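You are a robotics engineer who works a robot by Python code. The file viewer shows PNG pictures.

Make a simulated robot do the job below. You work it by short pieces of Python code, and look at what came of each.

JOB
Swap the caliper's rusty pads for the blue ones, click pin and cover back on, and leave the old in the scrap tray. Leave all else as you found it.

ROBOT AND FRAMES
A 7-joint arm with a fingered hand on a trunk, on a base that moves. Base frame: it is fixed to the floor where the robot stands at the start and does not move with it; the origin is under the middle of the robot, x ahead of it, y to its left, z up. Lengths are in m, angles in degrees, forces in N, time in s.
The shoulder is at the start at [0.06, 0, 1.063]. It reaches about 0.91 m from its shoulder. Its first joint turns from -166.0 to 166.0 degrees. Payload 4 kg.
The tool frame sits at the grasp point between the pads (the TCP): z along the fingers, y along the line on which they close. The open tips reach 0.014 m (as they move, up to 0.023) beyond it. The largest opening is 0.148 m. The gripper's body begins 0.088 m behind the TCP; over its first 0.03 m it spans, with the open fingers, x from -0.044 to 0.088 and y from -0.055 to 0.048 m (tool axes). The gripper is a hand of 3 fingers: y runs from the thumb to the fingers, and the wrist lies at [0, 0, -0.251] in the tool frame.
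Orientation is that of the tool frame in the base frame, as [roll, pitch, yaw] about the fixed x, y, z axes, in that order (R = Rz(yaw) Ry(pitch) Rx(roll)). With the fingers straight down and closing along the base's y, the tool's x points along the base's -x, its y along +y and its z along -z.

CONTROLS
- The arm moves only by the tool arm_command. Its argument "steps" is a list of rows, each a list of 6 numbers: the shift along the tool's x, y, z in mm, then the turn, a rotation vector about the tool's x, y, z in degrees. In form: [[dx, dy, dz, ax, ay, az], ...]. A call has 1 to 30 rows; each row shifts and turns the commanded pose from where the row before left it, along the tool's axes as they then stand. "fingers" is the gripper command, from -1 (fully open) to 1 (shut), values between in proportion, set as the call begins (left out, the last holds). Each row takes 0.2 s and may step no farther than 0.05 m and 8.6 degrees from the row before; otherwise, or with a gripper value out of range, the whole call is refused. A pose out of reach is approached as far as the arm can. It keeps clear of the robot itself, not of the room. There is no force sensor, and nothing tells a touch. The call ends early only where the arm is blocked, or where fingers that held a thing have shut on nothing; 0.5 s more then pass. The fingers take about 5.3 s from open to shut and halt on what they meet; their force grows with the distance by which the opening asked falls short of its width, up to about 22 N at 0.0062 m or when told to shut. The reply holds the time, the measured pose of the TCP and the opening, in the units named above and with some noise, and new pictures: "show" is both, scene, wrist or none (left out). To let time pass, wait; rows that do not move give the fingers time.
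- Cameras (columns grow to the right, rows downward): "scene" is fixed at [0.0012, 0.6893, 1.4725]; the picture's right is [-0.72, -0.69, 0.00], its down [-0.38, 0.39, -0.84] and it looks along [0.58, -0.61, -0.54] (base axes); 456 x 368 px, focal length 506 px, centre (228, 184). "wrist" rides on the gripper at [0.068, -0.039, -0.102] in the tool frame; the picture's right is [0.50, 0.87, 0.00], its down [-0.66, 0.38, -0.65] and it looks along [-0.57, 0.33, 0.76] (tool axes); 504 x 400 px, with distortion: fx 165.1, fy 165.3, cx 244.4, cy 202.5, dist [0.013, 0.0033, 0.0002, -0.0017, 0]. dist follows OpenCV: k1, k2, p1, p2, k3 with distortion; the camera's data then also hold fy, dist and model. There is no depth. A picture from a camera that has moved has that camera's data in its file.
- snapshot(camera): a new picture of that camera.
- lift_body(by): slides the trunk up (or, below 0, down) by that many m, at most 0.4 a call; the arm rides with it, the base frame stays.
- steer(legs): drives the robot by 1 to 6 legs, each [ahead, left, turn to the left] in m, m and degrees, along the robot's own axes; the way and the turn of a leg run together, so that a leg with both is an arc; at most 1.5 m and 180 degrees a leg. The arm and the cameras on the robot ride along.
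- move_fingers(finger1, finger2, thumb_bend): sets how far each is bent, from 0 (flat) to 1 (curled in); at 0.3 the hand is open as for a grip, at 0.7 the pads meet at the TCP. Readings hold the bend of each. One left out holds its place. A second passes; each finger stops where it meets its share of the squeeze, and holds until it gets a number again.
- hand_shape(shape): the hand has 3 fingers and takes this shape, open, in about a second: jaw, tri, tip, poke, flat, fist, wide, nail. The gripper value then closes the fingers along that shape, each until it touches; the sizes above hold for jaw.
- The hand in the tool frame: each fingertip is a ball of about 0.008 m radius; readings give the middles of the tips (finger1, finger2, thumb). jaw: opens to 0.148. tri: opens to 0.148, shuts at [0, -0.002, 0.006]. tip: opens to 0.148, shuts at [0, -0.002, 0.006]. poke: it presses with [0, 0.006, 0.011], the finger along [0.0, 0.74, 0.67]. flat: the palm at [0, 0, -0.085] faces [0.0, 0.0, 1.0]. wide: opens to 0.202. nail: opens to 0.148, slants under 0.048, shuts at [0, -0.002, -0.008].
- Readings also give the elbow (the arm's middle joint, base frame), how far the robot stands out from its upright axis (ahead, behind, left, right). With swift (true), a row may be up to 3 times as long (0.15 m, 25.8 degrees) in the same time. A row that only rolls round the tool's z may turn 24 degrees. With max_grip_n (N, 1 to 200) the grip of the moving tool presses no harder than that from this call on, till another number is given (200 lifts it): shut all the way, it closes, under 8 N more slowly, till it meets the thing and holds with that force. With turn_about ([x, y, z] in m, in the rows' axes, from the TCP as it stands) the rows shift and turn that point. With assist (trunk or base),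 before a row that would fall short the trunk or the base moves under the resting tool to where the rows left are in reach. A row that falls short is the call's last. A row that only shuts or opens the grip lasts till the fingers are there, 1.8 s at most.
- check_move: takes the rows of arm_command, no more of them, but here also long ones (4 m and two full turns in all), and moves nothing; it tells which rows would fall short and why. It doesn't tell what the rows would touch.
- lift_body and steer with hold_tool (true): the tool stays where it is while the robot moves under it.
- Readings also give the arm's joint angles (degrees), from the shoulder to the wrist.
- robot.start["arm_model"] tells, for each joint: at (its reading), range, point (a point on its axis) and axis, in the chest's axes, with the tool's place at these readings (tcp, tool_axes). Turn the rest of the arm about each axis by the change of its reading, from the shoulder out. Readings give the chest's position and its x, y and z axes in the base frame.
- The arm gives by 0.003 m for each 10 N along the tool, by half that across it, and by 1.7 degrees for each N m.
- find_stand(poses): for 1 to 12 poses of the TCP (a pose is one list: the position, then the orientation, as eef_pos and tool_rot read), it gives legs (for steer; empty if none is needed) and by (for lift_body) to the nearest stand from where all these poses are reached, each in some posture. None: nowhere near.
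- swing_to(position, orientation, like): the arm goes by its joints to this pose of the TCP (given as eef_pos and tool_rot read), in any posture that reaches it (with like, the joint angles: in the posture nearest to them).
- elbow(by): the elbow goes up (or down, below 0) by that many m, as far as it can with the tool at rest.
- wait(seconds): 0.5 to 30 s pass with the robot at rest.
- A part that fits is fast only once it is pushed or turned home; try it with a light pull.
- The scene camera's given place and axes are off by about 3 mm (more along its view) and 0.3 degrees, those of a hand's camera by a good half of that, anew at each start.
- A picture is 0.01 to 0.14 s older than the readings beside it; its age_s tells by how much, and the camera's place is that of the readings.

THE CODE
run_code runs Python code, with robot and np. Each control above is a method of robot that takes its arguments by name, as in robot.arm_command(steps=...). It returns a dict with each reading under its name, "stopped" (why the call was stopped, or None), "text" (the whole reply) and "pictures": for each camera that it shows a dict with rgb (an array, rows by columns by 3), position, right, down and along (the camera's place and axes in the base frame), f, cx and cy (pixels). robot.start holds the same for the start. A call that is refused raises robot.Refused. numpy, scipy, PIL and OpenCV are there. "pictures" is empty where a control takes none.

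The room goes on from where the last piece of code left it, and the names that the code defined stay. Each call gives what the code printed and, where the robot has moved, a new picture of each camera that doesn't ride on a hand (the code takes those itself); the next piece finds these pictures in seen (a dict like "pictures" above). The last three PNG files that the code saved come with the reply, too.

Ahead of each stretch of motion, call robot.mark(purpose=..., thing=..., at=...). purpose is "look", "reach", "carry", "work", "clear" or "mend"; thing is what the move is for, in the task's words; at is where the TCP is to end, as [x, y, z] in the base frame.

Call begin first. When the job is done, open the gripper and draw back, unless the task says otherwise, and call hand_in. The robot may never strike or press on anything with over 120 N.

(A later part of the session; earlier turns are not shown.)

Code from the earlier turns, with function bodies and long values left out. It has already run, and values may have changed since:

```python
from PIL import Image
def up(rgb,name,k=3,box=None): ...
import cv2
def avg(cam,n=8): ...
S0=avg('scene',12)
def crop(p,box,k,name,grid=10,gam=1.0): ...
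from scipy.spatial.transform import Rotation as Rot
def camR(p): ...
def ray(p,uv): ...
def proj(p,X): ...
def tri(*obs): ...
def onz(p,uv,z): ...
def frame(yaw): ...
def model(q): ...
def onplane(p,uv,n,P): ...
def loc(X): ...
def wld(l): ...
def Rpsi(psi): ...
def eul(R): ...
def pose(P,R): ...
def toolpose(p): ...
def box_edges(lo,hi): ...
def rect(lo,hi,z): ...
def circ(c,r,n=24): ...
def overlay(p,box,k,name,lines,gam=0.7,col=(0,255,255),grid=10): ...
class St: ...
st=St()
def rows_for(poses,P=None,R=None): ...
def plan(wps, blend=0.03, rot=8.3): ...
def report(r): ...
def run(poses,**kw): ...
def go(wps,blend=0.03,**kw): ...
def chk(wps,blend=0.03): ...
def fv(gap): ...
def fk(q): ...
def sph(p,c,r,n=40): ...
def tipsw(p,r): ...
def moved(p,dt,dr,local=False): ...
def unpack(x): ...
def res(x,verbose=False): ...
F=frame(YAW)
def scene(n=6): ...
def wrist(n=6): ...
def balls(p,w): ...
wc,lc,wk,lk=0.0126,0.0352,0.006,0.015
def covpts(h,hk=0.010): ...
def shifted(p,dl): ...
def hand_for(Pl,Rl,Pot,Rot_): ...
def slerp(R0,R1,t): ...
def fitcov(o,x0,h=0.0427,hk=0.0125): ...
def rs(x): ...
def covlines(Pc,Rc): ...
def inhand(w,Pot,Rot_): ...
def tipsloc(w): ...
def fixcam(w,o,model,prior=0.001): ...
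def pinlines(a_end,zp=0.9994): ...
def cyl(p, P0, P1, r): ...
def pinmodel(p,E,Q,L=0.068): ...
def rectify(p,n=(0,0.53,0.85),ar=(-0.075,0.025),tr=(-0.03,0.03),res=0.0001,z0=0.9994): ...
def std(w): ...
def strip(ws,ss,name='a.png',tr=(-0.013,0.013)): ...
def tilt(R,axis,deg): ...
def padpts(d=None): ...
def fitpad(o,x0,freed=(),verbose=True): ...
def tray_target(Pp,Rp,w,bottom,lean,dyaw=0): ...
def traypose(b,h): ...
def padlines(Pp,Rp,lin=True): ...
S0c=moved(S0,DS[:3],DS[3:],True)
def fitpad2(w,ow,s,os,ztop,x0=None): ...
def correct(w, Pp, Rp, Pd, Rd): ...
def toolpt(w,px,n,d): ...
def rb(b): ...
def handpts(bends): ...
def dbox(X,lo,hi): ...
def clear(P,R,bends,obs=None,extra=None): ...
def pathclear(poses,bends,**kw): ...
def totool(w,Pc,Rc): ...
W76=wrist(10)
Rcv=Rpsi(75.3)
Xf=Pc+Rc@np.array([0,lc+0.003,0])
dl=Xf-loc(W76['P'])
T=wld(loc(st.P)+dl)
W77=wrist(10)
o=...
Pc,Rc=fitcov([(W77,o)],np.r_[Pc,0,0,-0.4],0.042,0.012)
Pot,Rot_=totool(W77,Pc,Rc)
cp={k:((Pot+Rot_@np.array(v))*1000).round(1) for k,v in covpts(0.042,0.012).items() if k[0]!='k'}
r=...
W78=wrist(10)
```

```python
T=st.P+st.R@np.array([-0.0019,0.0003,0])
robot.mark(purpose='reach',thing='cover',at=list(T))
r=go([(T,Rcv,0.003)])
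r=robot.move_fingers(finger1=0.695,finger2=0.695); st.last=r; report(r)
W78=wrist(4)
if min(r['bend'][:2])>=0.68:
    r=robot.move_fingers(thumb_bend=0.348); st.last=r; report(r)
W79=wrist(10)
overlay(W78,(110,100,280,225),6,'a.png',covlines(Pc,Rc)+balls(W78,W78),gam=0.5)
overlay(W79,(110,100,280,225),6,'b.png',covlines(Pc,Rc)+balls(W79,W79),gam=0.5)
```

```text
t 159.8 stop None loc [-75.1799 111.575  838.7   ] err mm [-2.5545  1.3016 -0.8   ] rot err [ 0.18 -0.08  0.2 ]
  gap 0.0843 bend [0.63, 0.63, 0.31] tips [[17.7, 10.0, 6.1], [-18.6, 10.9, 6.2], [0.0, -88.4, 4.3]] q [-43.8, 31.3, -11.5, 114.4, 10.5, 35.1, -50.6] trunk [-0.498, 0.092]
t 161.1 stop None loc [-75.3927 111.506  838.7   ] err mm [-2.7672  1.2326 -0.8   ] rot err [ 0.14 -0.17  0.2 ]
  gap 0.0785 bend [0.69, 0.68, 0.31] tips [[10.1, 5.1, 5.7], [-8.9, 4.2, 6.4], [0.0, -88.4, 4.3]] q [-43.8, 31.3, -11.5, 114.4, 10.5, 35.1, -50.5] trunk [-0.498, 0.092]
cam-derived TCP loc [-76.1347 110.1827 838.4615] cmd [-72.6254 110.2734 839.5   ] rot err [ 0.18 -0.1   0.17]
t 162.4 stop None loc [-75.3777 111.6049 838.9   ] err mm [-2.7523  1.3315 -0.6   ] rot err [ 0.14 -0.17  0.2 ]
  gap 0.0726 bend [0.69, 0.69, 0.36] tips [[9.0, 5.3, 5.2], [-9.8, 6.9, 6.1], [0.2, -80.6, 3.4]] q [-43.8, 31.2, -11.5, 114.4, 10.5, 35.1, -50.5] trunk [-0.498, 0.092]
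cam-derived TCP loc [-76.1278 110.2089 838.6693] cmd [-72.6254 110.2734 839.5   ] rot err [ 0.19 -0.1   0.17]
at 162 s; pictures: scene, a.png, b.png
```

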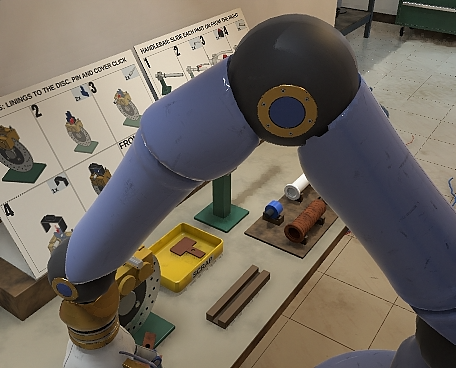

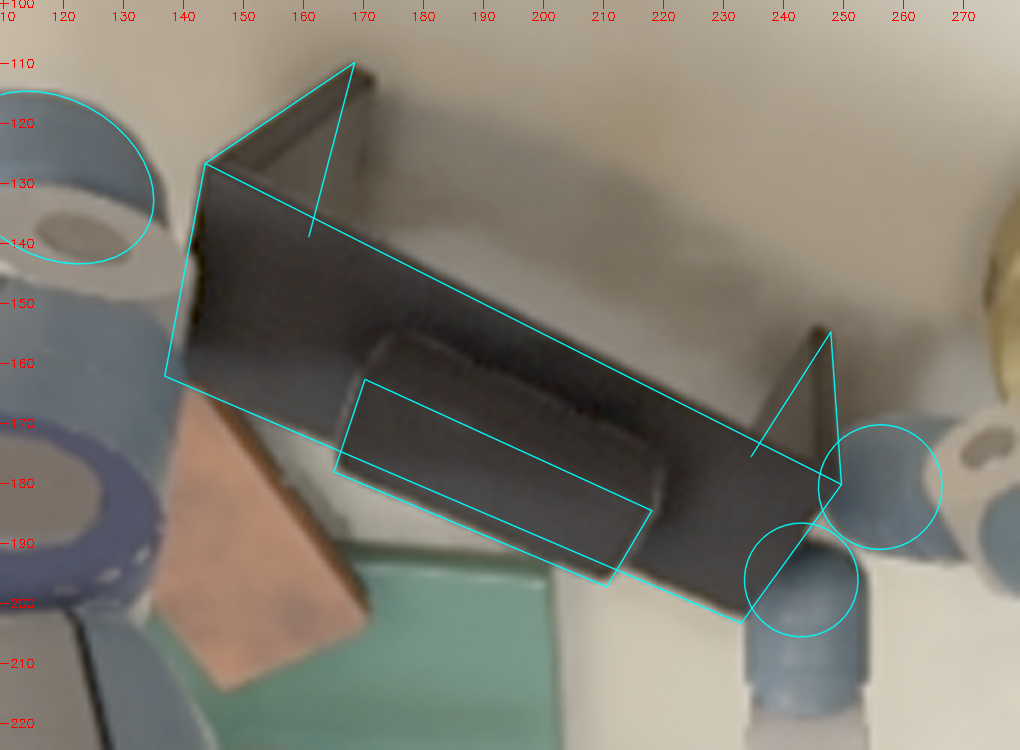

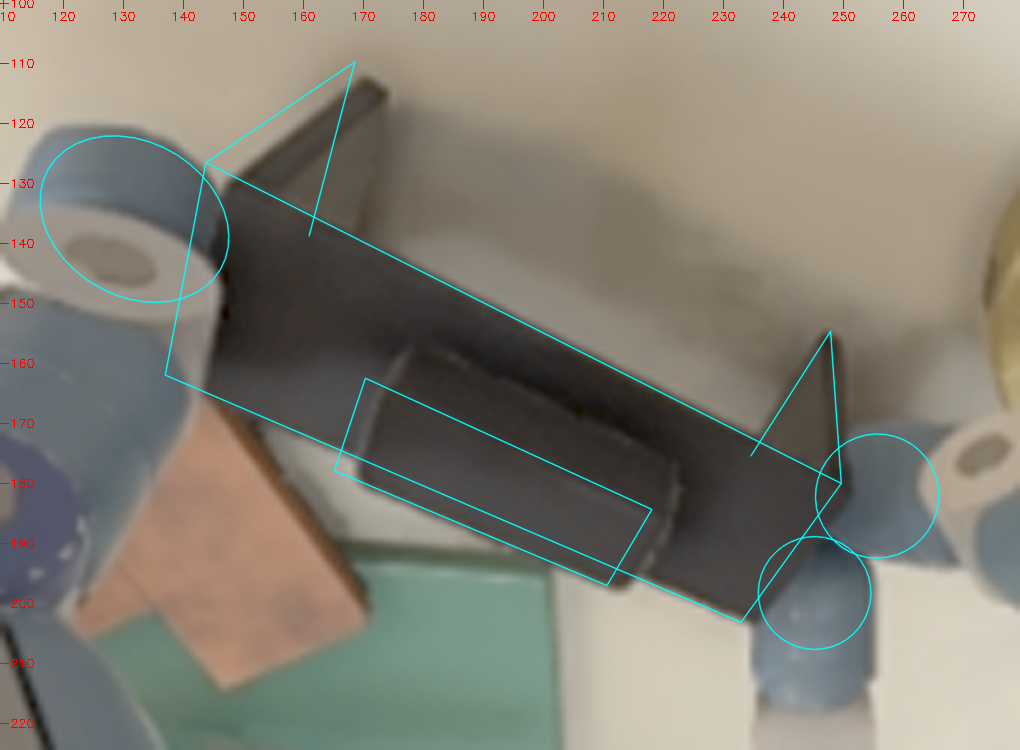

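```python
robot.mark(purpose='carry',thing='cover',at=list(wld([0.001,0.037,1.027])))
r=go([(st.P+np.array([0,0,0.015]),Rcv,0.006)])
W80=wrist(10)
a=crop(W79,(110,100,280,225),6,'a.png',gam=0.5); b=crop(W80,(110,100,280,225),6,'b.png',gam=0.5)
Image.fromarray(np.dstack([a[...,1],b[...,1],b[...,1]])).save('a.png')
```

```text
t 163.6 stop None loc [-75.2215 109.9631 853.8   ] err mm [-2.596  -0.3103 -0.7   ] rot err [ 0.24 -0.21  0.2 ]
  gap 0.0724 bend [0.69, 0.69, 0.35] tips [[8.7, 4.5, 6.3], [-8.5, 4.4, 5.5], [-0.4, -81.8, 3.9]] q [-44.0, 29.4, -11.9, 114.0, 9.8, 37.3, -50.0] trunk [-0.498, 0.092]
cam-derived TCP loc [-75.348  110.0988 854.3616] cmd [-72.6254 110.2734 854.5   ] rot err [ 0.22 -0.09  0.14]
at 164 s; pictures: scene, b.png, a.png
```

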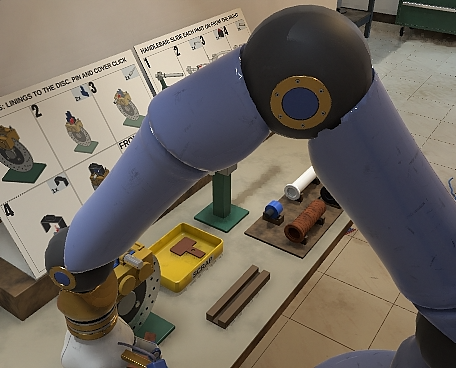

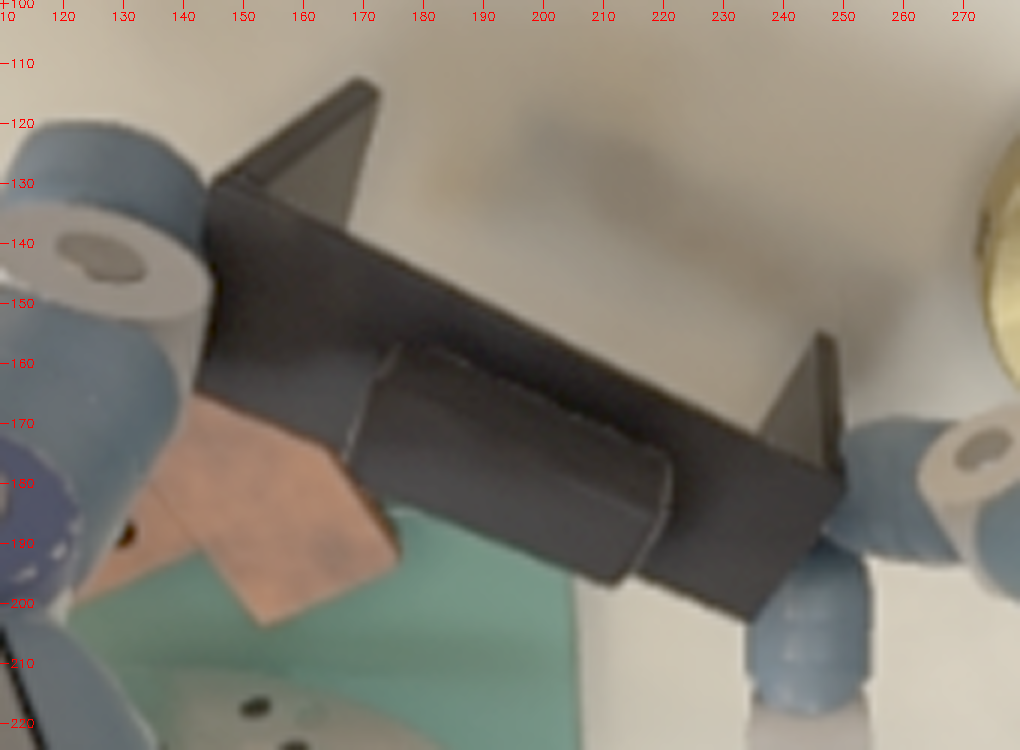

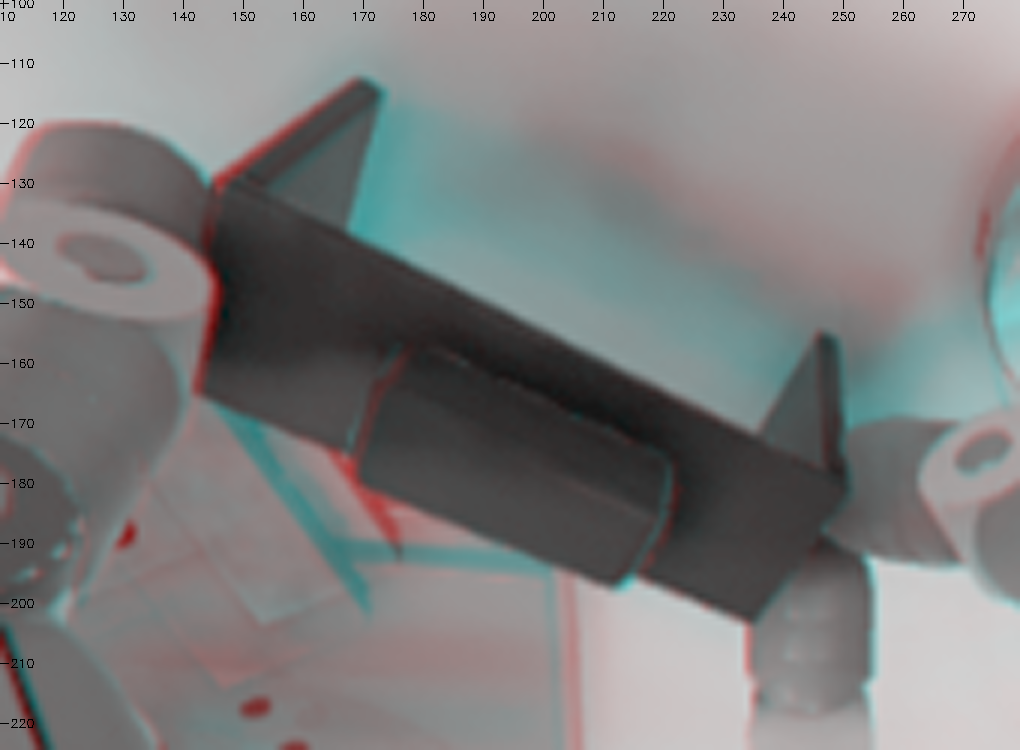

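```python
o=dict(FR=(145,129.3),lFR=(168.8,112),FL=(250.8,181),BL=(234.6,203.7),kBL=(212.4,197.8),lFL=(248.8,155.8),BR=(138.5,163.6))
Pc,Rc=fitcov([(W80,o)],np.r_[Pc+[0,0,0.015],0,0,-0.4],0.042,0.012)
Pot,Rot_=totool(W80,Pc,Rc)
cp={k:((Pot+Rot_@np.array(v))*1000).round(1) for k,v in covpts(0.042,0.012).items() if k[0]!='k'}; print(cp)
overlay(W80,(110,100,280,225),6,'a.png',covlines(Pc,Rc),gam=0.5)
Pf,Rf=hand_for(np.array([0,0,1.0299+0.010]),np.eye(3),Pot,Rot_)
print(loc(Pf)*1000,np.degrees(Rot.from_matrix(Rf@Rpsi(98.6).T).as_rotvec()@F))
ex=np.array([np.r_[Pot+Rot_@np.array([sa*wc,sb*lc,-h]),0.001] for sa in (-1,0,1) for sb in (-1,1) for h in (0,0.02,0.042)]+[np.r_[Pot+Rot_@np.array([sa*wc,sb,-0.003]),0.001] for sa in (-1,1) for sb in (-0.02,-0.01,0,0.01,0.02)])
Pf=Pf+F@np.array([0.002,0,0])
wps=[(wld([-0.088,0.106,0.96]),Rpsi(80),0.024,0.04),(wld([-0.080,0.092,1.085]),Rpsi(88),0.024,0.04),(wld([-0.002,0.037,1.075]),Rf,0.018,0.02),(Pf,Rf,0.010)]
ps=plan(wps); pathclear(ps,(0.69,0.69,0.32),extra=ex); chk(wps)
```

```text
[-90.2381  76.2019 857.9413] [ -0.65    -1.2473 -23.167 ] [ 0.2 -0.4  0.4 -0.1  0.1 -0.4 -0.2  0.3 -0.2  0.3 -0.3 -0.4  0.   0.6]
{'FL': [-88.0, 114.0, 857.0], 'BL': [-65.0, 104.0, 858.0], 'FR': [-116.0, 49.0, 858.0], 'BR': [-93.0, 39.0, 858.0], 'lFL': [-87.0, 113.0, 815.0], 'lBL': [-64.0, 103.0, 816.0], 'lFR': [-115.0, 48.0, 816.0], 'lBR': [-92.0, 38.0, 816.0]}
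{'FL': array([12.9, -1.8, -3.1]), 'BL': array([-12.2,  -1.8,  -3.6]), 'FR': array([ 13. , -72.2,  -3.8]), 'BR': array([-12.2, -72.2,  -4.4]), 'lFL': array([12. , -2.3, 38.9]), 'lBL': array([-13.2,  -2.3,  38.3]), 'lFR': array([ 12. , -72.7,  38.2]), 'lBR': array([-13.2, -72.7,  37.6])}
[   0.2721   37.0446 1036.5609] [0.6253 1.3468 0.0038]
[-74. 110. 866.] [('ring', 21), ('body', 23), ('table', 26)]
[-78. 109. 889.] [('body', 24), ('disc', 35), ('ring', 40)]
[-81. 108. 912.] [('body', 32), ('disc', 43), ('pin', 51)]
[-84. 107. 936.] [('body', 48), ('disc', 53), ('pin', 58)]
[-86. 105. 959.] [('body', 55), ('pin', 58), ('disc', 66)]
[-86. 103. 982.] [('pin', 53), ('body', 53), ('disc', 74)]
[ -85.  101. 1006.] [('pin', 48), ('body', 53), ('disc', 76)]
[ -84.   98. 1029.] [('pin', 44), ('body', 52), ('tabs', 77)]
[ -82.   95. 1052.] [('pin', 40), ('body', 53), ('tabs', 73)]
[ -75.   89. 1071.] [('pin', 38), ('body', 57), ('tabs', 63)]
[ -61.   79. 1080.] [('pin', 36), ('tabs', 48), ('body', 55)]
[ -46.   68. 1081.] [('tabs', 33), ('pin', 34), ('body', 50)]
[ -32.   58. 1079.] [('tabs', 20), ('pin', 32), ('body', 48)]
[ -18.   48. 1077.] [('tabs', 19), ('pin', 34), ('nip', 41)]
[  -6.   40. 1071.] [('tabs', 23), ('nip', 28), ('pin', 34)]
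[  -1.   37. 1061.] [('nip', 17), ('tabs', 25), ('pin', 30)]
[   1.   37. 1051.] [('nip', 8), ('body', 20), ('tabs', 25)]
[   2.   37. 1041.] [('nip', 5), ('body', 10), ('tabs', 15)]
[   2.   37. 1037.] [('nip', 4), ('body', 5), ('tabs', 10)]
every row is in reach
fingertips at the last pose, as now bent (base frame): [[0.484, 0.434, 1.03], [0.501, 0.436, 1.031], [0.506, 0.349, 1.031]]
at 164 s; pictures: scene, a.png
```

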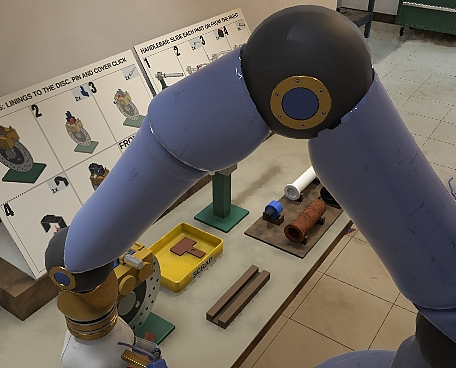

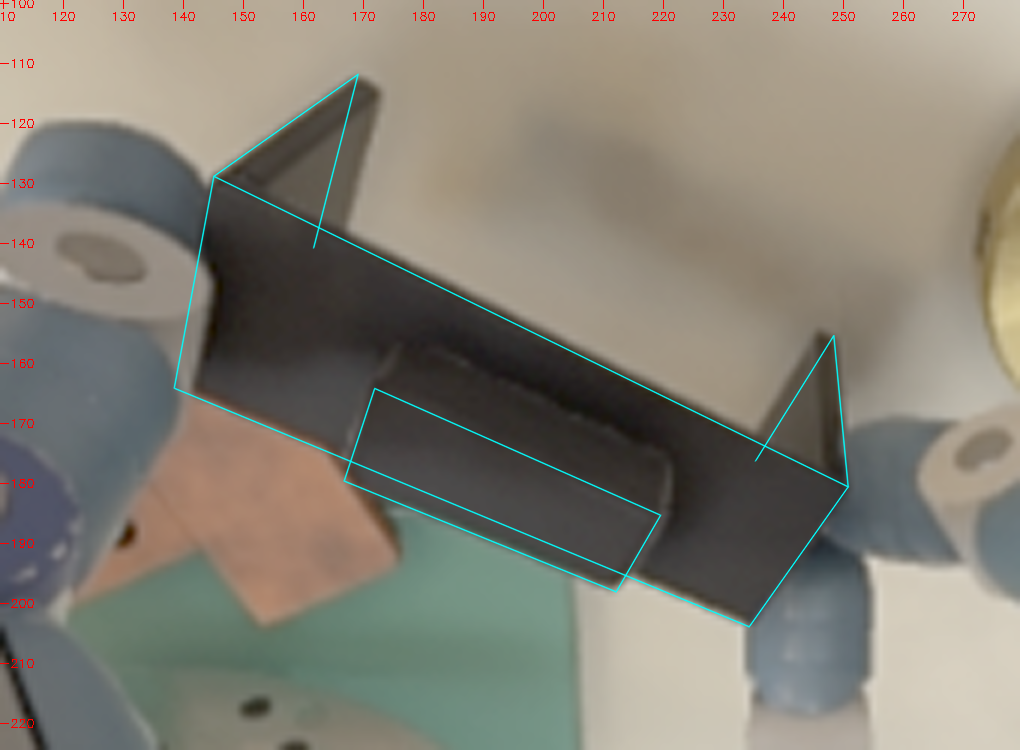

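```python
Rb=Rot.from_rotvec(np.radians([-0.2,-0.7,0])).as_matrix()
Pf,Rf=hand_for(np.array([0,0,1.0299+0.010]),Rb,Pot,Rot_); Pf=Pf+F@np.array([0.0015,0,0])
wps=[(wld([-0.088,0.106,0.96]),Rpsi(80),0.026,0.04),(wld([-0.078,0.090,1.080]),Rpsi(88),0.026,0.04),(wld([-0.002,0.037,1.075]),Rf,0.018,0.02),(Pf,Rf,0.010)]
r=go(wps)
W81=wrist(10); S81=scene(10)
Pc,Rc=inhand(W81,Pot,Rot_); print(Pc*1000)
seat=covlines(np.array([0,0,1.0299]),np.eye(3))
overlay(W81,(110,80,290,225),6,'a.png',covlines(Pc,Rc)+[s[1:] for s in seat[-2:]],gam=0.6)
crop(W81,(110,80,290,225),6,'b.png',gam=0.6)
a=crop(S81,(70,200,160,300),7,'c.png',gam=0.6); b=crop(S0,(70,200,160,300),7,'c.png',gam=0.6)
Image.fromarray(np.hstack([a,b])).save('c.png')
```

```text
t 167.7 stop None loc [  -1.2244   36.1682 1035.3   ] err mm [-3.038  -0.8645 -1.1352] rot err [ 0.17 -0.05 -0.01]
  gap 0.0724 bend [0.69, 0.69, 0.35] tips [[8.7, 4.5, 6.3], [-8.5, 4.4, 5.5], [-0.4, -81.8, 3.9]] q [-34.0, 21.1, -15.9, 90.0, 6.7, 70.2, -82.2] trunk [-0.498, 0.092]
cam-derived TCP loc [   0.1458   37.0321 1036.1677] cmd [   1.8136   37.0327 1036.4352] rot err [ 0.04 -0.01  0.01]
[  -0.1648   -0.003  1039.6069]
at 168 s; pictures: scene, a.png, b.png, c.png
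```

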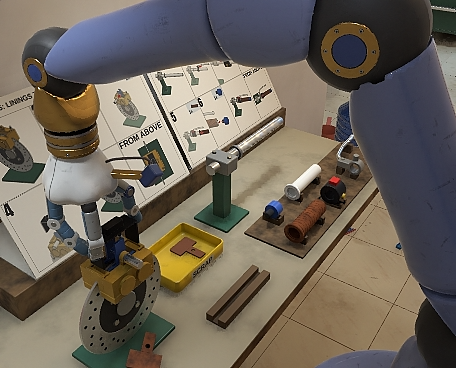

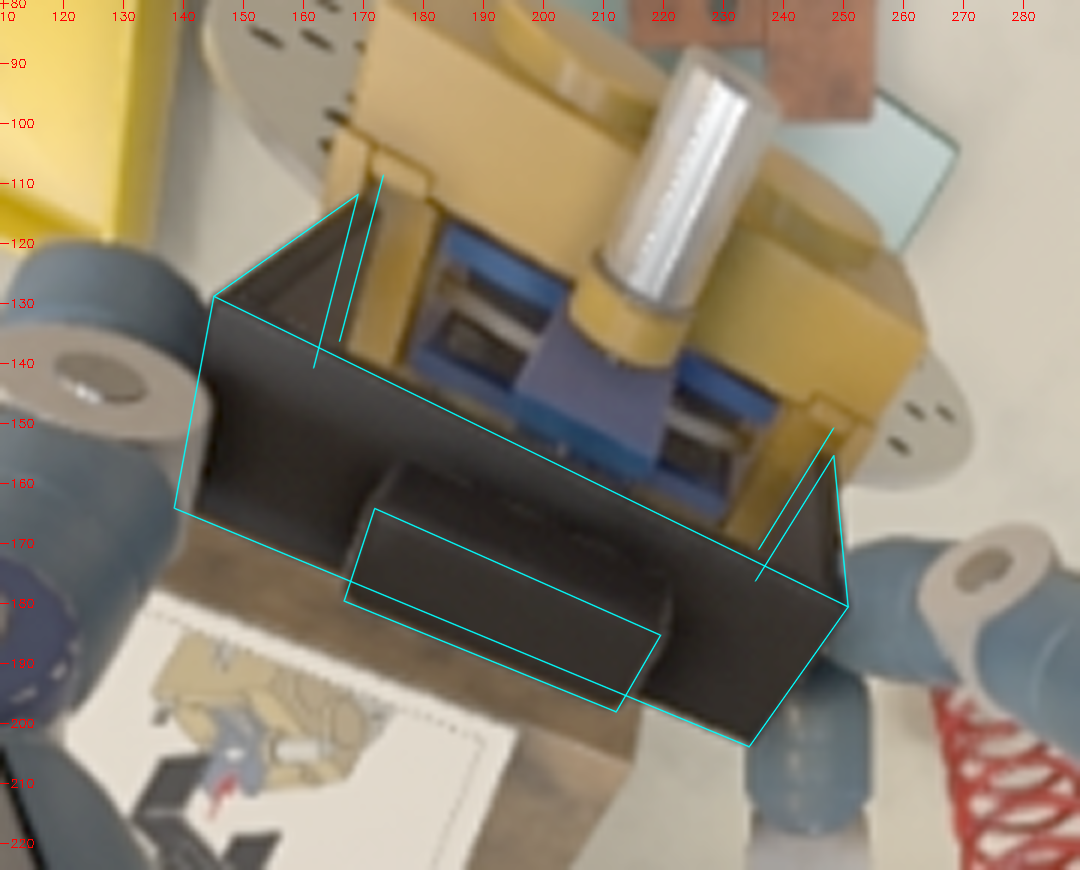

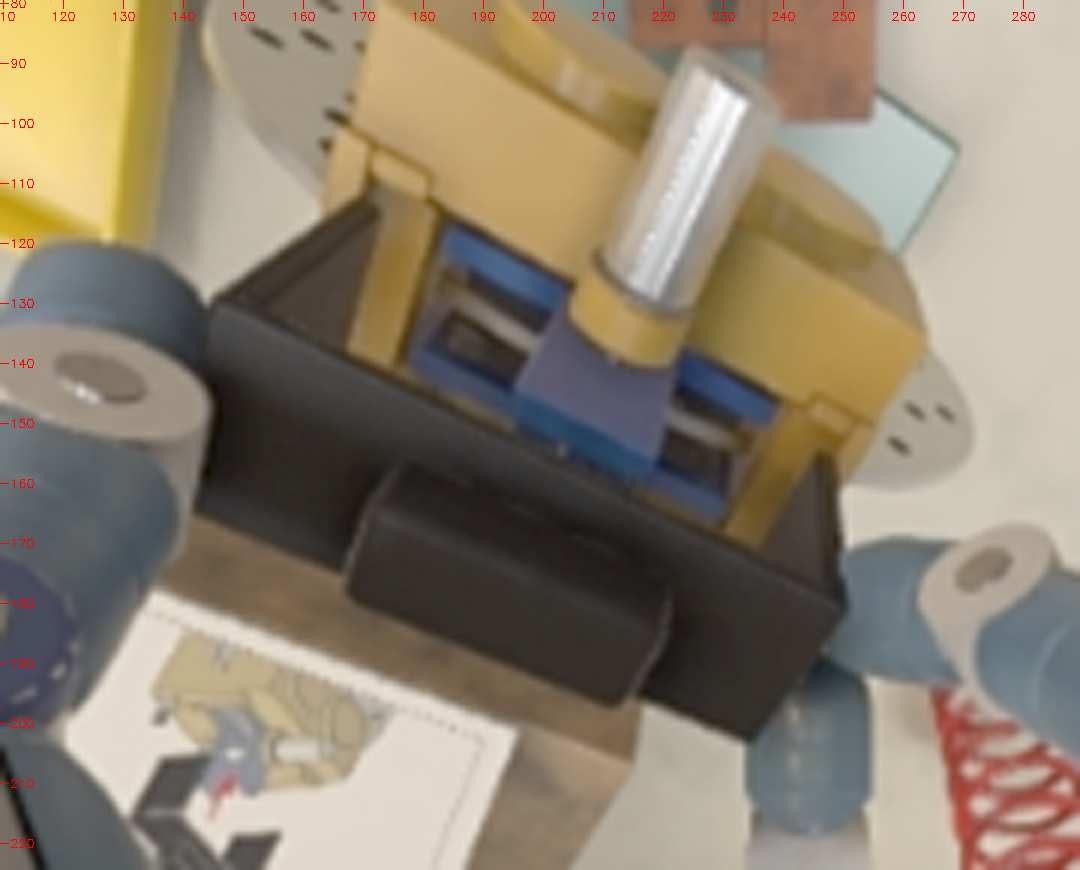

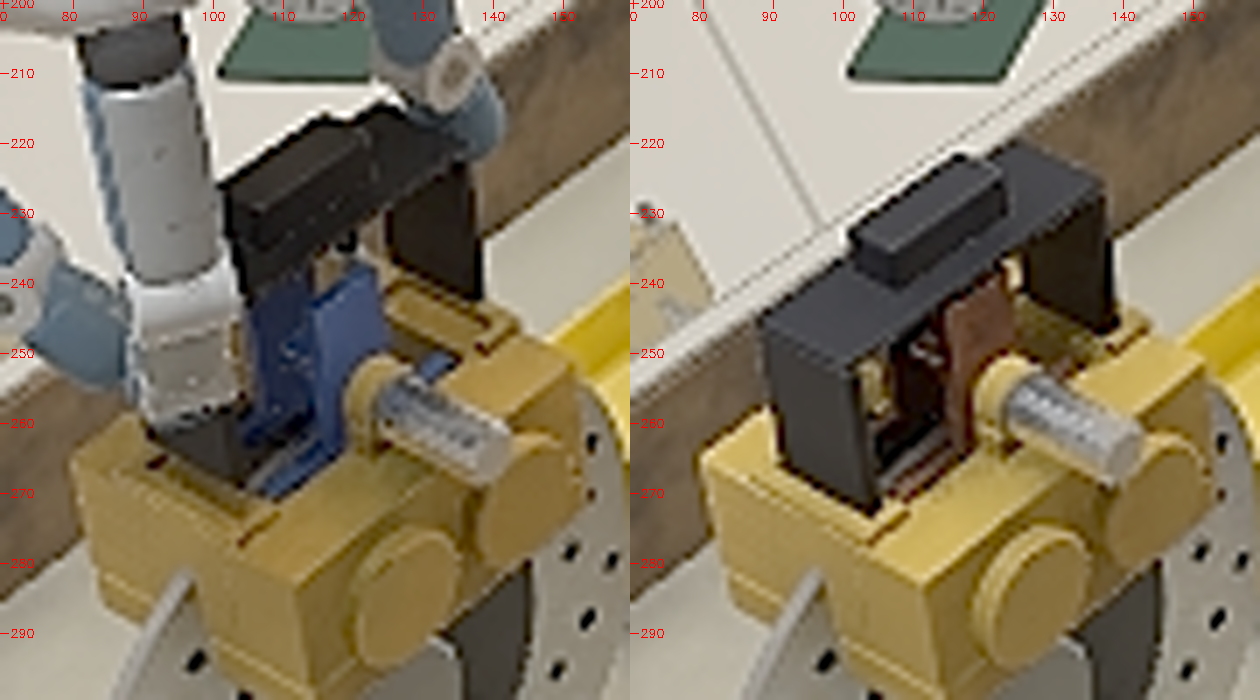

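```python
up10=covlines(np.array([0,0,1.0399]),np.eye(3))
a=overlay(S81,(82,205,147,280),10,'c.png',up10,gam=0.6); b=overlay(S0c,(82,205,147,280),10,'c.png',seat,gam=0.6)
Image.fromarray(np.hstack([a,b])).save('c.png')
def topview(p,z,ar,br,res=0.0001,gam=0.6,step=0.005):
    aa=np.arange(*ar,res)[::-1]; bb=np.arange(*br,res)[::-1]
    Bb,Aa=np.meshgrid(bb,aa); L=np.stack([Aa,Bb,np.full_like(Aa,z)],-1).reshape(-1,3)
    q=proj(p,wld(L)).reshape(len(aa),len(bb),2).astype(np.float32)
    im=cv2.remap((255*(p['rgb']/255.)**gam).astype(np.uint8),q[...,0],q[...,1],cv2.INTER_CUBIC)
    for a in np.arange(np.ceil(ar[0]/step)*step,ar[1],step):
        Y=int((ar[1]-a)/res); im[min(Y,len(aa)-1),::5]=(0,255,255); cv2.putText(im,'%d'%round(a*1000),(2,Y-2),0,0.4,(255,0,0),1)
    for b in np.arange(np.ceil(br[0]/step)*step,br[1],step):
        X=int((br[1]-b)/res); im[::5,min(X,len(bb)-1)]=(0,255,255); cv2.putText(im,'%d'%round(b*1000),(X+2,12),0,0.4,(255,0,0),1)
    return im
Image.fromarray(np.vstack([topview(W81,0.9915,(-0.036,0.010),(-0.052,0.052)),topview(W81,0.9976,(-0.026,0.004),(-0.052,0.052))])).save('a.png')
```

```text
at 168 s; pictures: c.png, a.png
```

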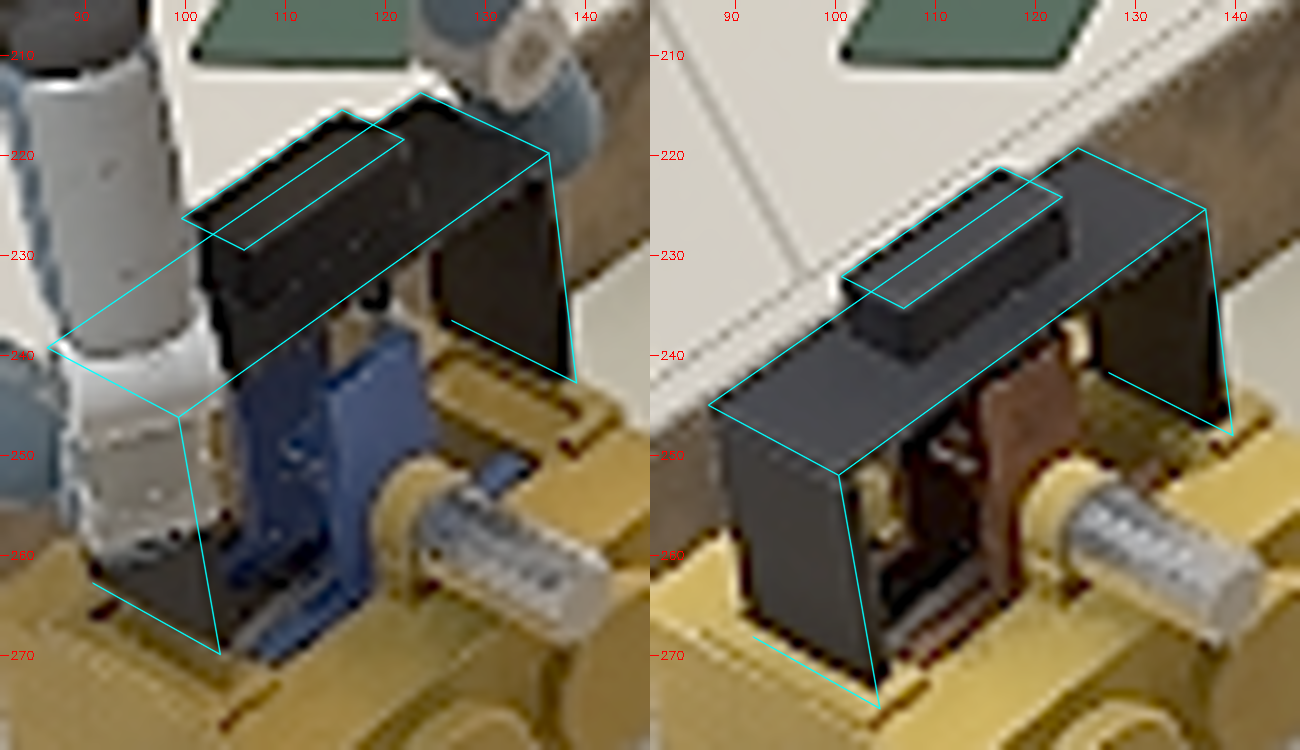

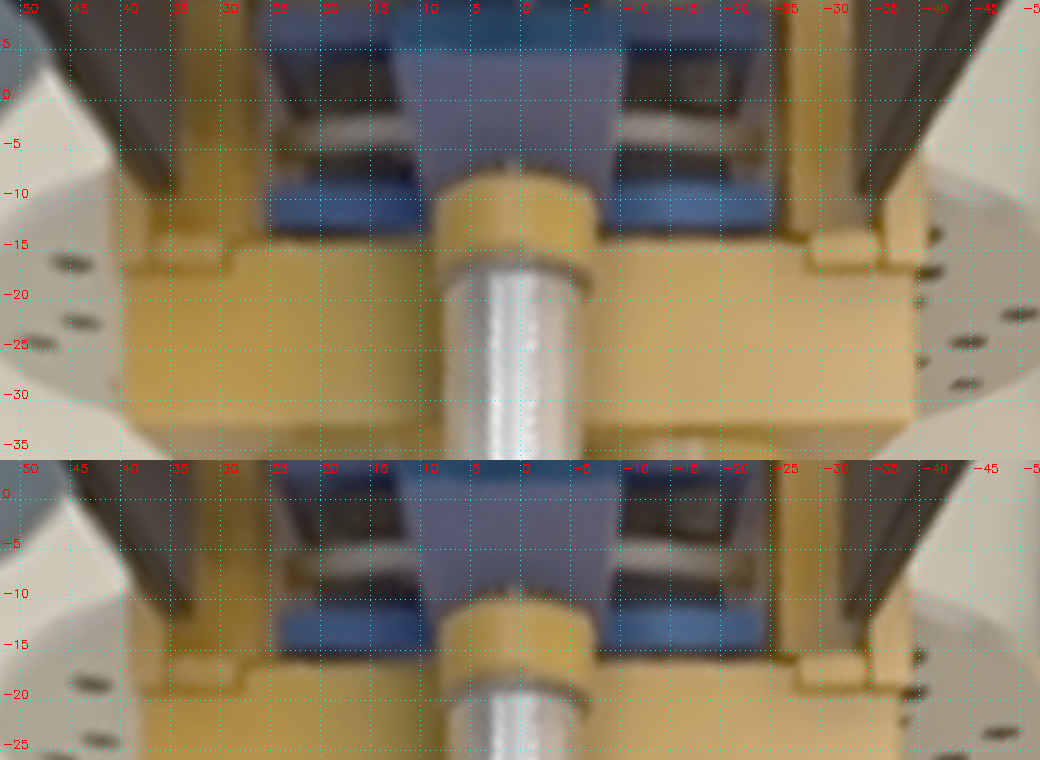

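```python
l0=loc(st.P)+np.array([-0.0006,0.0002,0])
robot.mark(purpose='carry',thing='cover',at=list(wld(l0+[0,0,-0.010])))
r=go([(wld(l0+[0,0,-0.004]),Rf,0.003,0.002),(wld(l0+[0,0,-0.010]),Rf,0.002)])
W82=wrist(10); S82=scene(10)
Pc,Rc=inhand(W82,Pot,Rot_); print(Pc*1000)
overlay(W82,(110,80,290,225),6,'a.png',covlines(Pc,Rc),gam=0.6)
Image.fromarray(topview(W82,0.9915,(-0.036,0.010),(-0.052,0.052))).save('b.png')
a=overlay(S82,(82,205,147,280),10,'c.png',seat,gam=0.6); b=overlay(S0c,(82,205,147,280),10,'c.png',seat,gam=0.6)
Image.fromarray(np.hstack([a,b])).save('c.png')
```

```text
t 169.0 stop None loc [  -0.0379   35.9887 1027.3   ] err mm [-1.2515 -1.244   0.8648] rot err [-0.23 -0.25  0.09]
  gap 0.0727 bend [0.69, 0.69, 0.36] tips [[8.7, 4.5, 6.3], [-8.5, 4.4, 5.5], [-0.4, -81.8, 3.9]] q [-34.1, 21.5, -15.8, 91.0, 6.5, 68.9, -82.1] trunk [-0.498, 0.092]
cam-derived TCP loc [  -0.5609   36.9036 1027.0718] cmd [   1.2136   37.2327 1026.4352] rot err [-0.27 -0.02  0.11]
[  -0.8065   -0.1131 1030.7094]
at 169 s; pictures: scene, a.png, b.png, c.png
```

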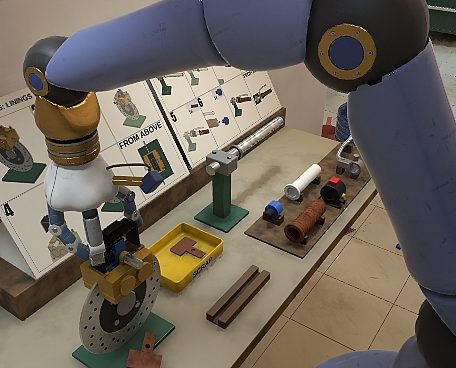

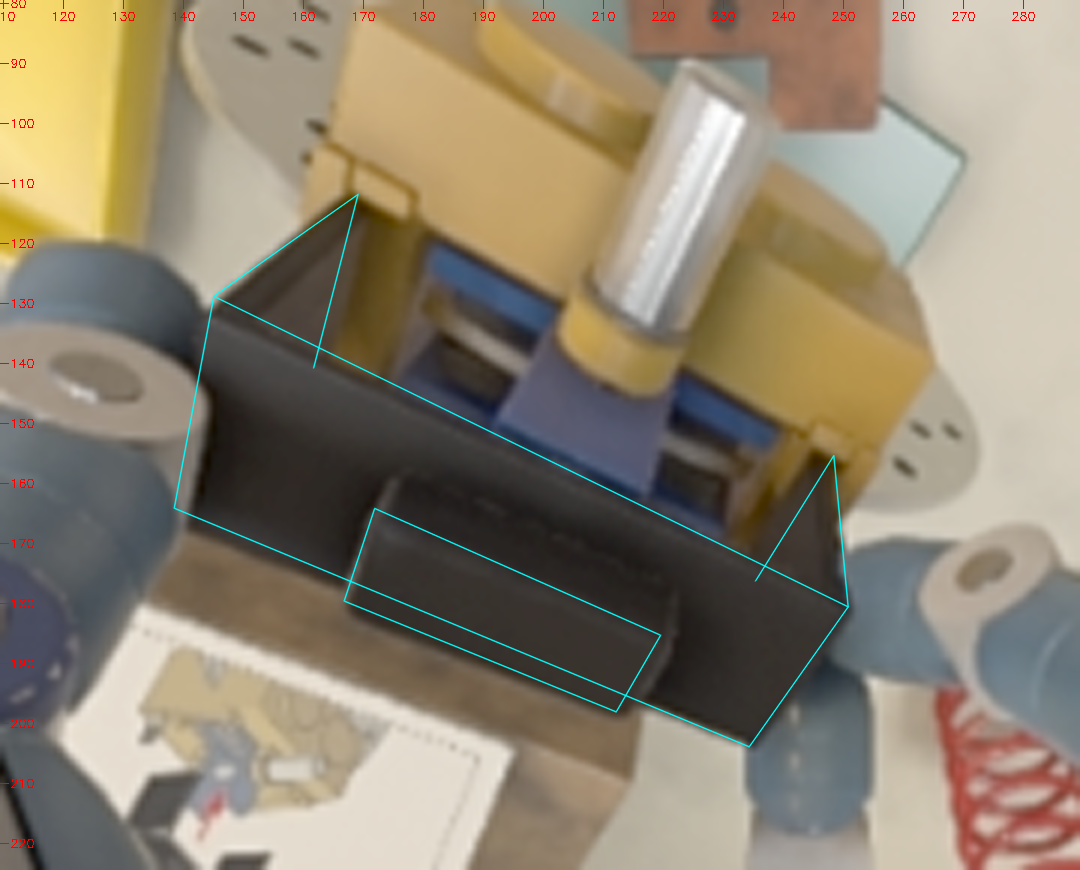

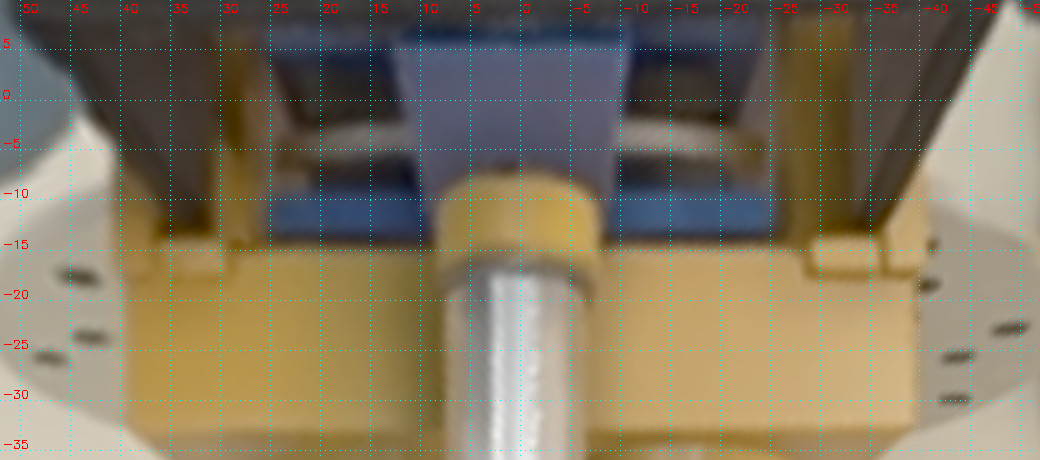

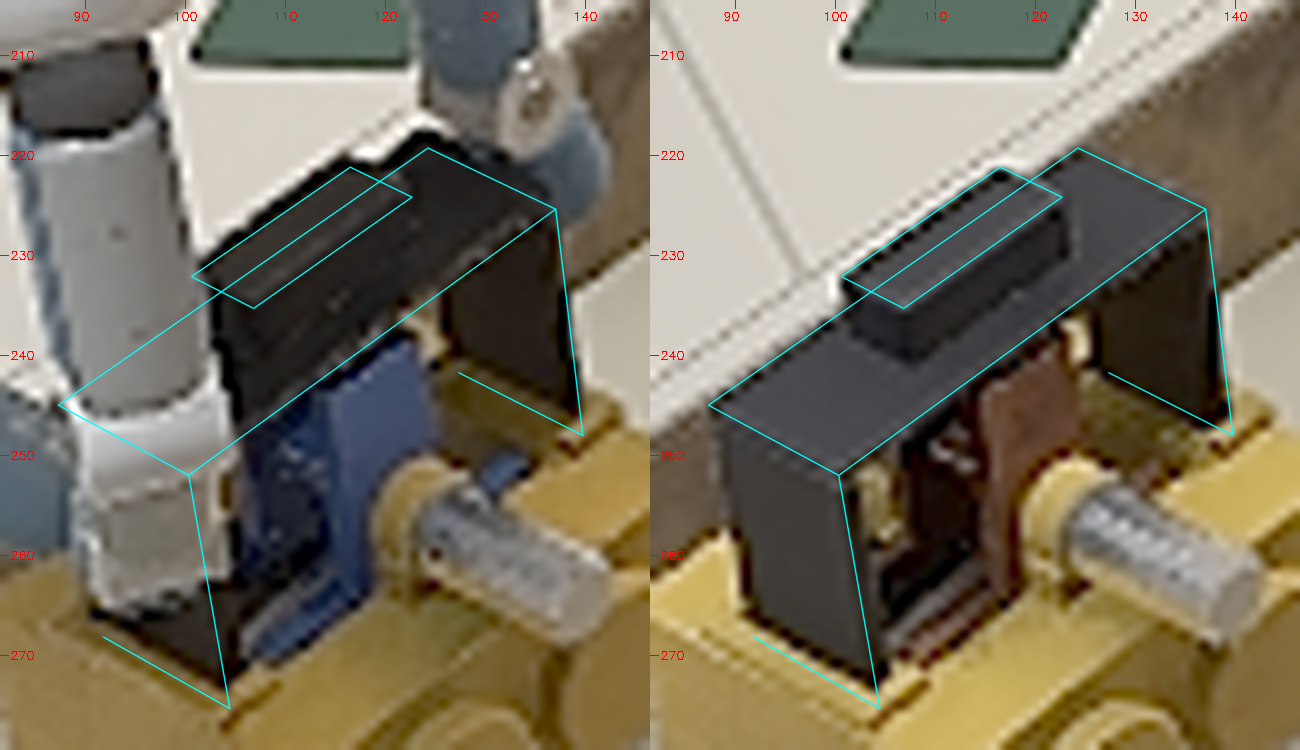

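```python
robot.mark(purpose='work',thing='cover',at=list(wld(l0+[0,0,-0.016])))
r=go([(wld(l0+[0,0.0002,-0.016]),Rf,0.0015)])
W83=wrist(10); S83=scene(10)
Pc,Rc=inhand(W83,Pot,Rot_); print(Pc*1000)
overlay(W83,(110,80,290,225),6,'a.png',covlines(np.array([-0.0005,0.0003,1.0299]),np.eye(3)),gam=0.6)
Image.fromarray(topview(W83,0.9915,(-0.036,0.010),(-0.052,0.052))).save('b.png')
a=overlay(S83,(82,205,147,280),10,'c.png',seat,gam=0.6); b=overlay(S0c,(82,205,147,280),10,'c.png',seat,gam=0.6)
Image.fromarray(np.hstack([a,b])).save('c.png')
```

```text
t 170.7 stop None loc [  -0.7782   37.1121 1022.7   ] err mm [-1.9919 -0.3206  2.2648] rot err [-0.53 -0.15  0.2 ]
  gap 0.0754 bend [0.69, 0.69, 0.33] tips [[6.4, 6.0, 6.1], [-8.1, 5.6, 6.2], [1.0, -84.2, 3.6]] q [-34.4, 21.6, -15.7, 91.6, 6.1, 68.2, -81.7] trunk [-0.498, 0.092]
cam-derived TCP loc [  -2.4782   37.2599 1024.0236] cmd [   1.2136   37.4327 1020.4352] rot err [-0.61 -0.18  0.13]
[  -2.7163    0.2655 1027.8815]
at 171 s; pictures: scene, a.png, b.png, c.png
```

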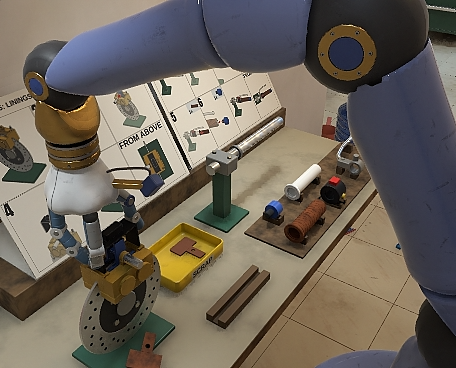

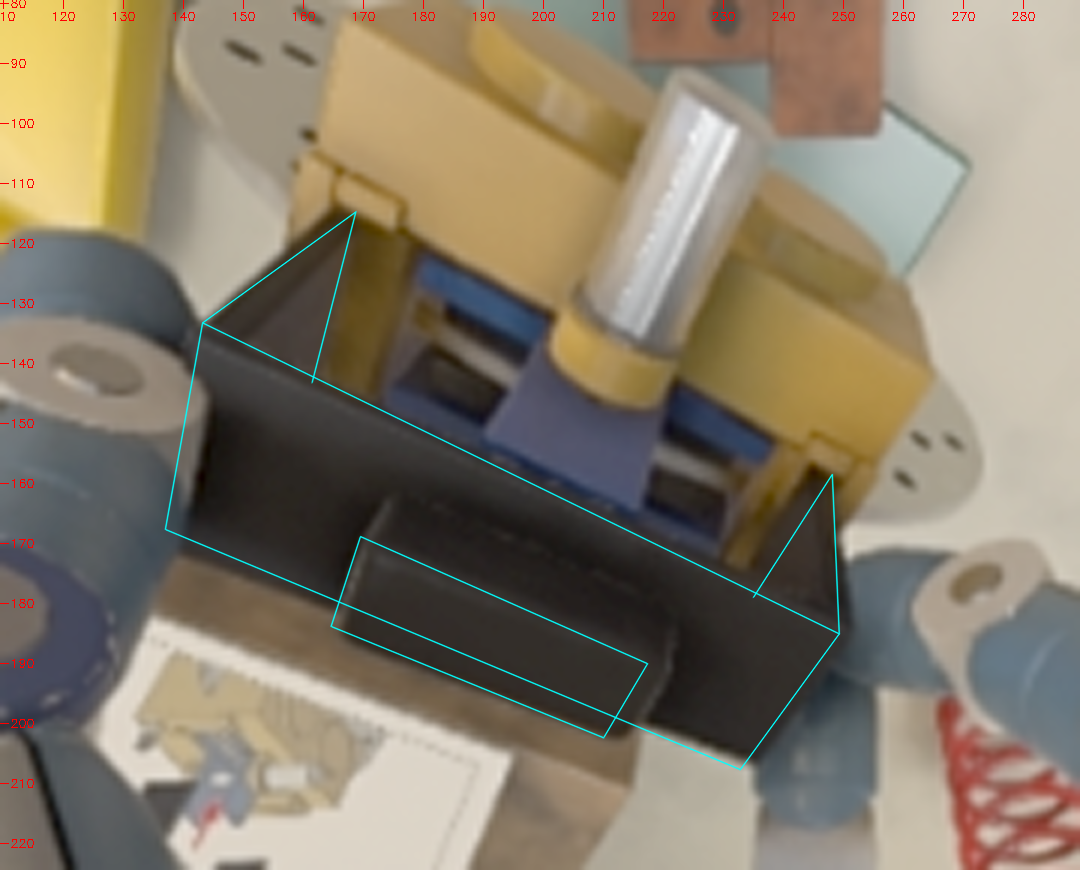

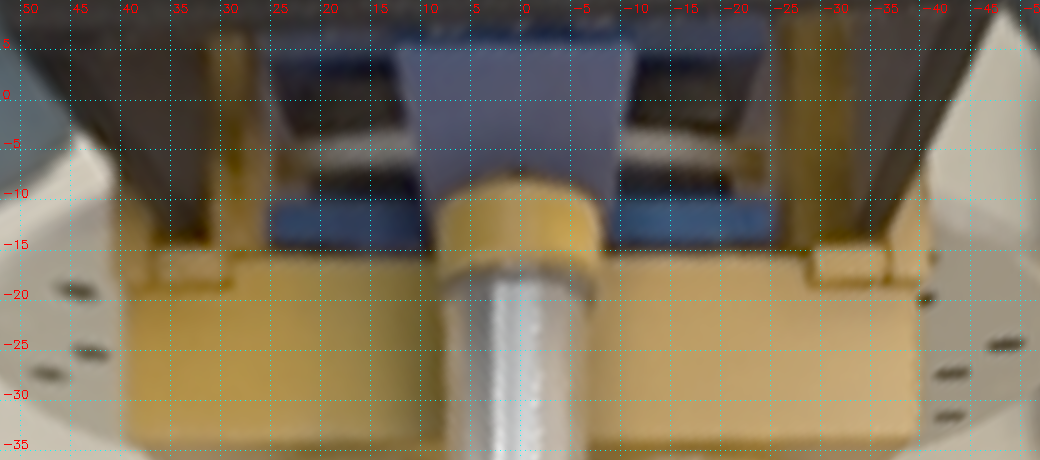

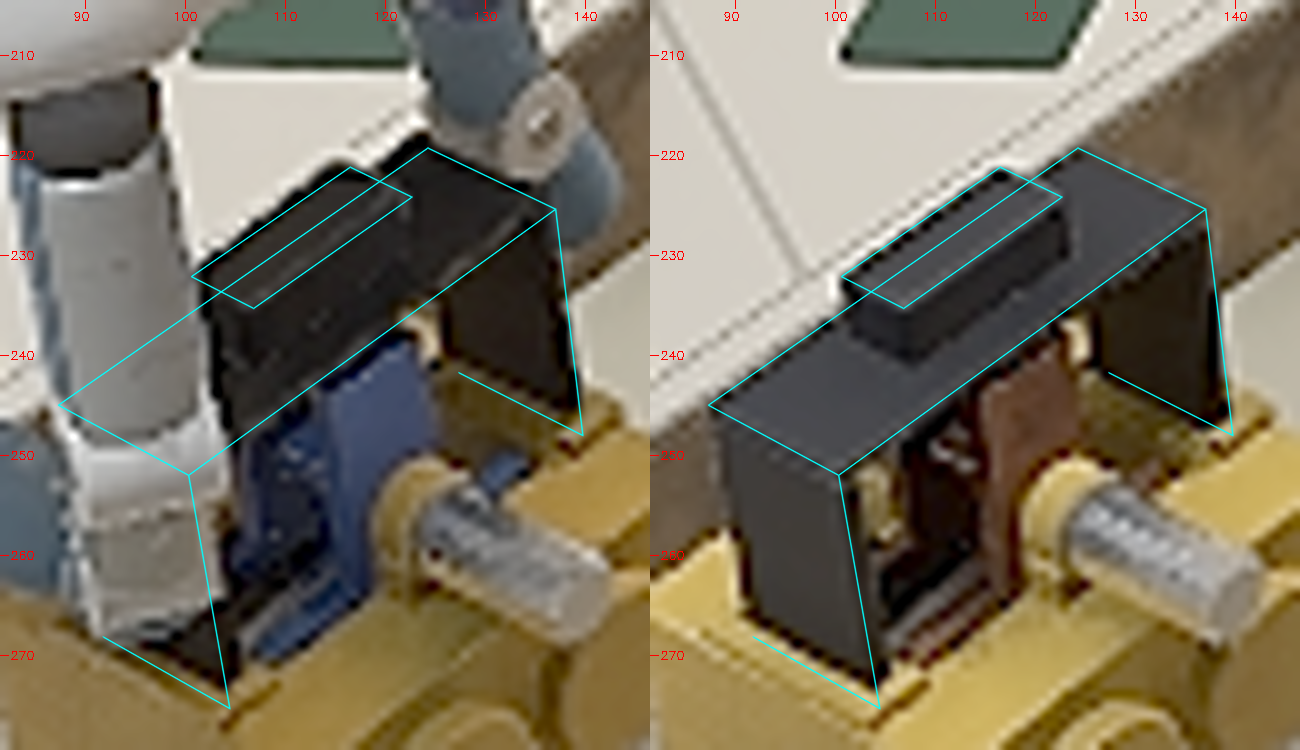

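```python
ims=[]
for w,box in ((W81,(152,92,192,132)),(W82,(150,94,190,134)),(W83,(148,96,188,136))): ims.append(crop(w,box,10,'a.png',gam=0.5,grid=5))
ims2=[]
for w,box in ((W81,(228,135,268,175)),(W82,(228,138,268,178)),(W83,(228,140,268,180))): ims2.append(crop(w,box,10,'a.png',gam=0.5,grid=5))
Image.fromarray(np.vstack([np.hstack(ims),np.hstack(ims2)])).save('a.png')
ims=[crop(s,(112,210,148,256),10,'b.png',gam=0.5,grid=5) for s in (S81,S82,S83,S0)]
ims2=[crop(s,(82,250,118,286),10,'b.png',gam=0.5,grid=5) for s in (S81,S82,S83,S0)]
Image.fromarray(np.vstack([np.hstack(ims),np.hstack(ims2)])).save('b.png')
crop(W83,(130,65,280,215),7,'c.png',gam=0.45,grid=10)
```

```text
at 171 s; pictures: a.png, b.png, c.png
```

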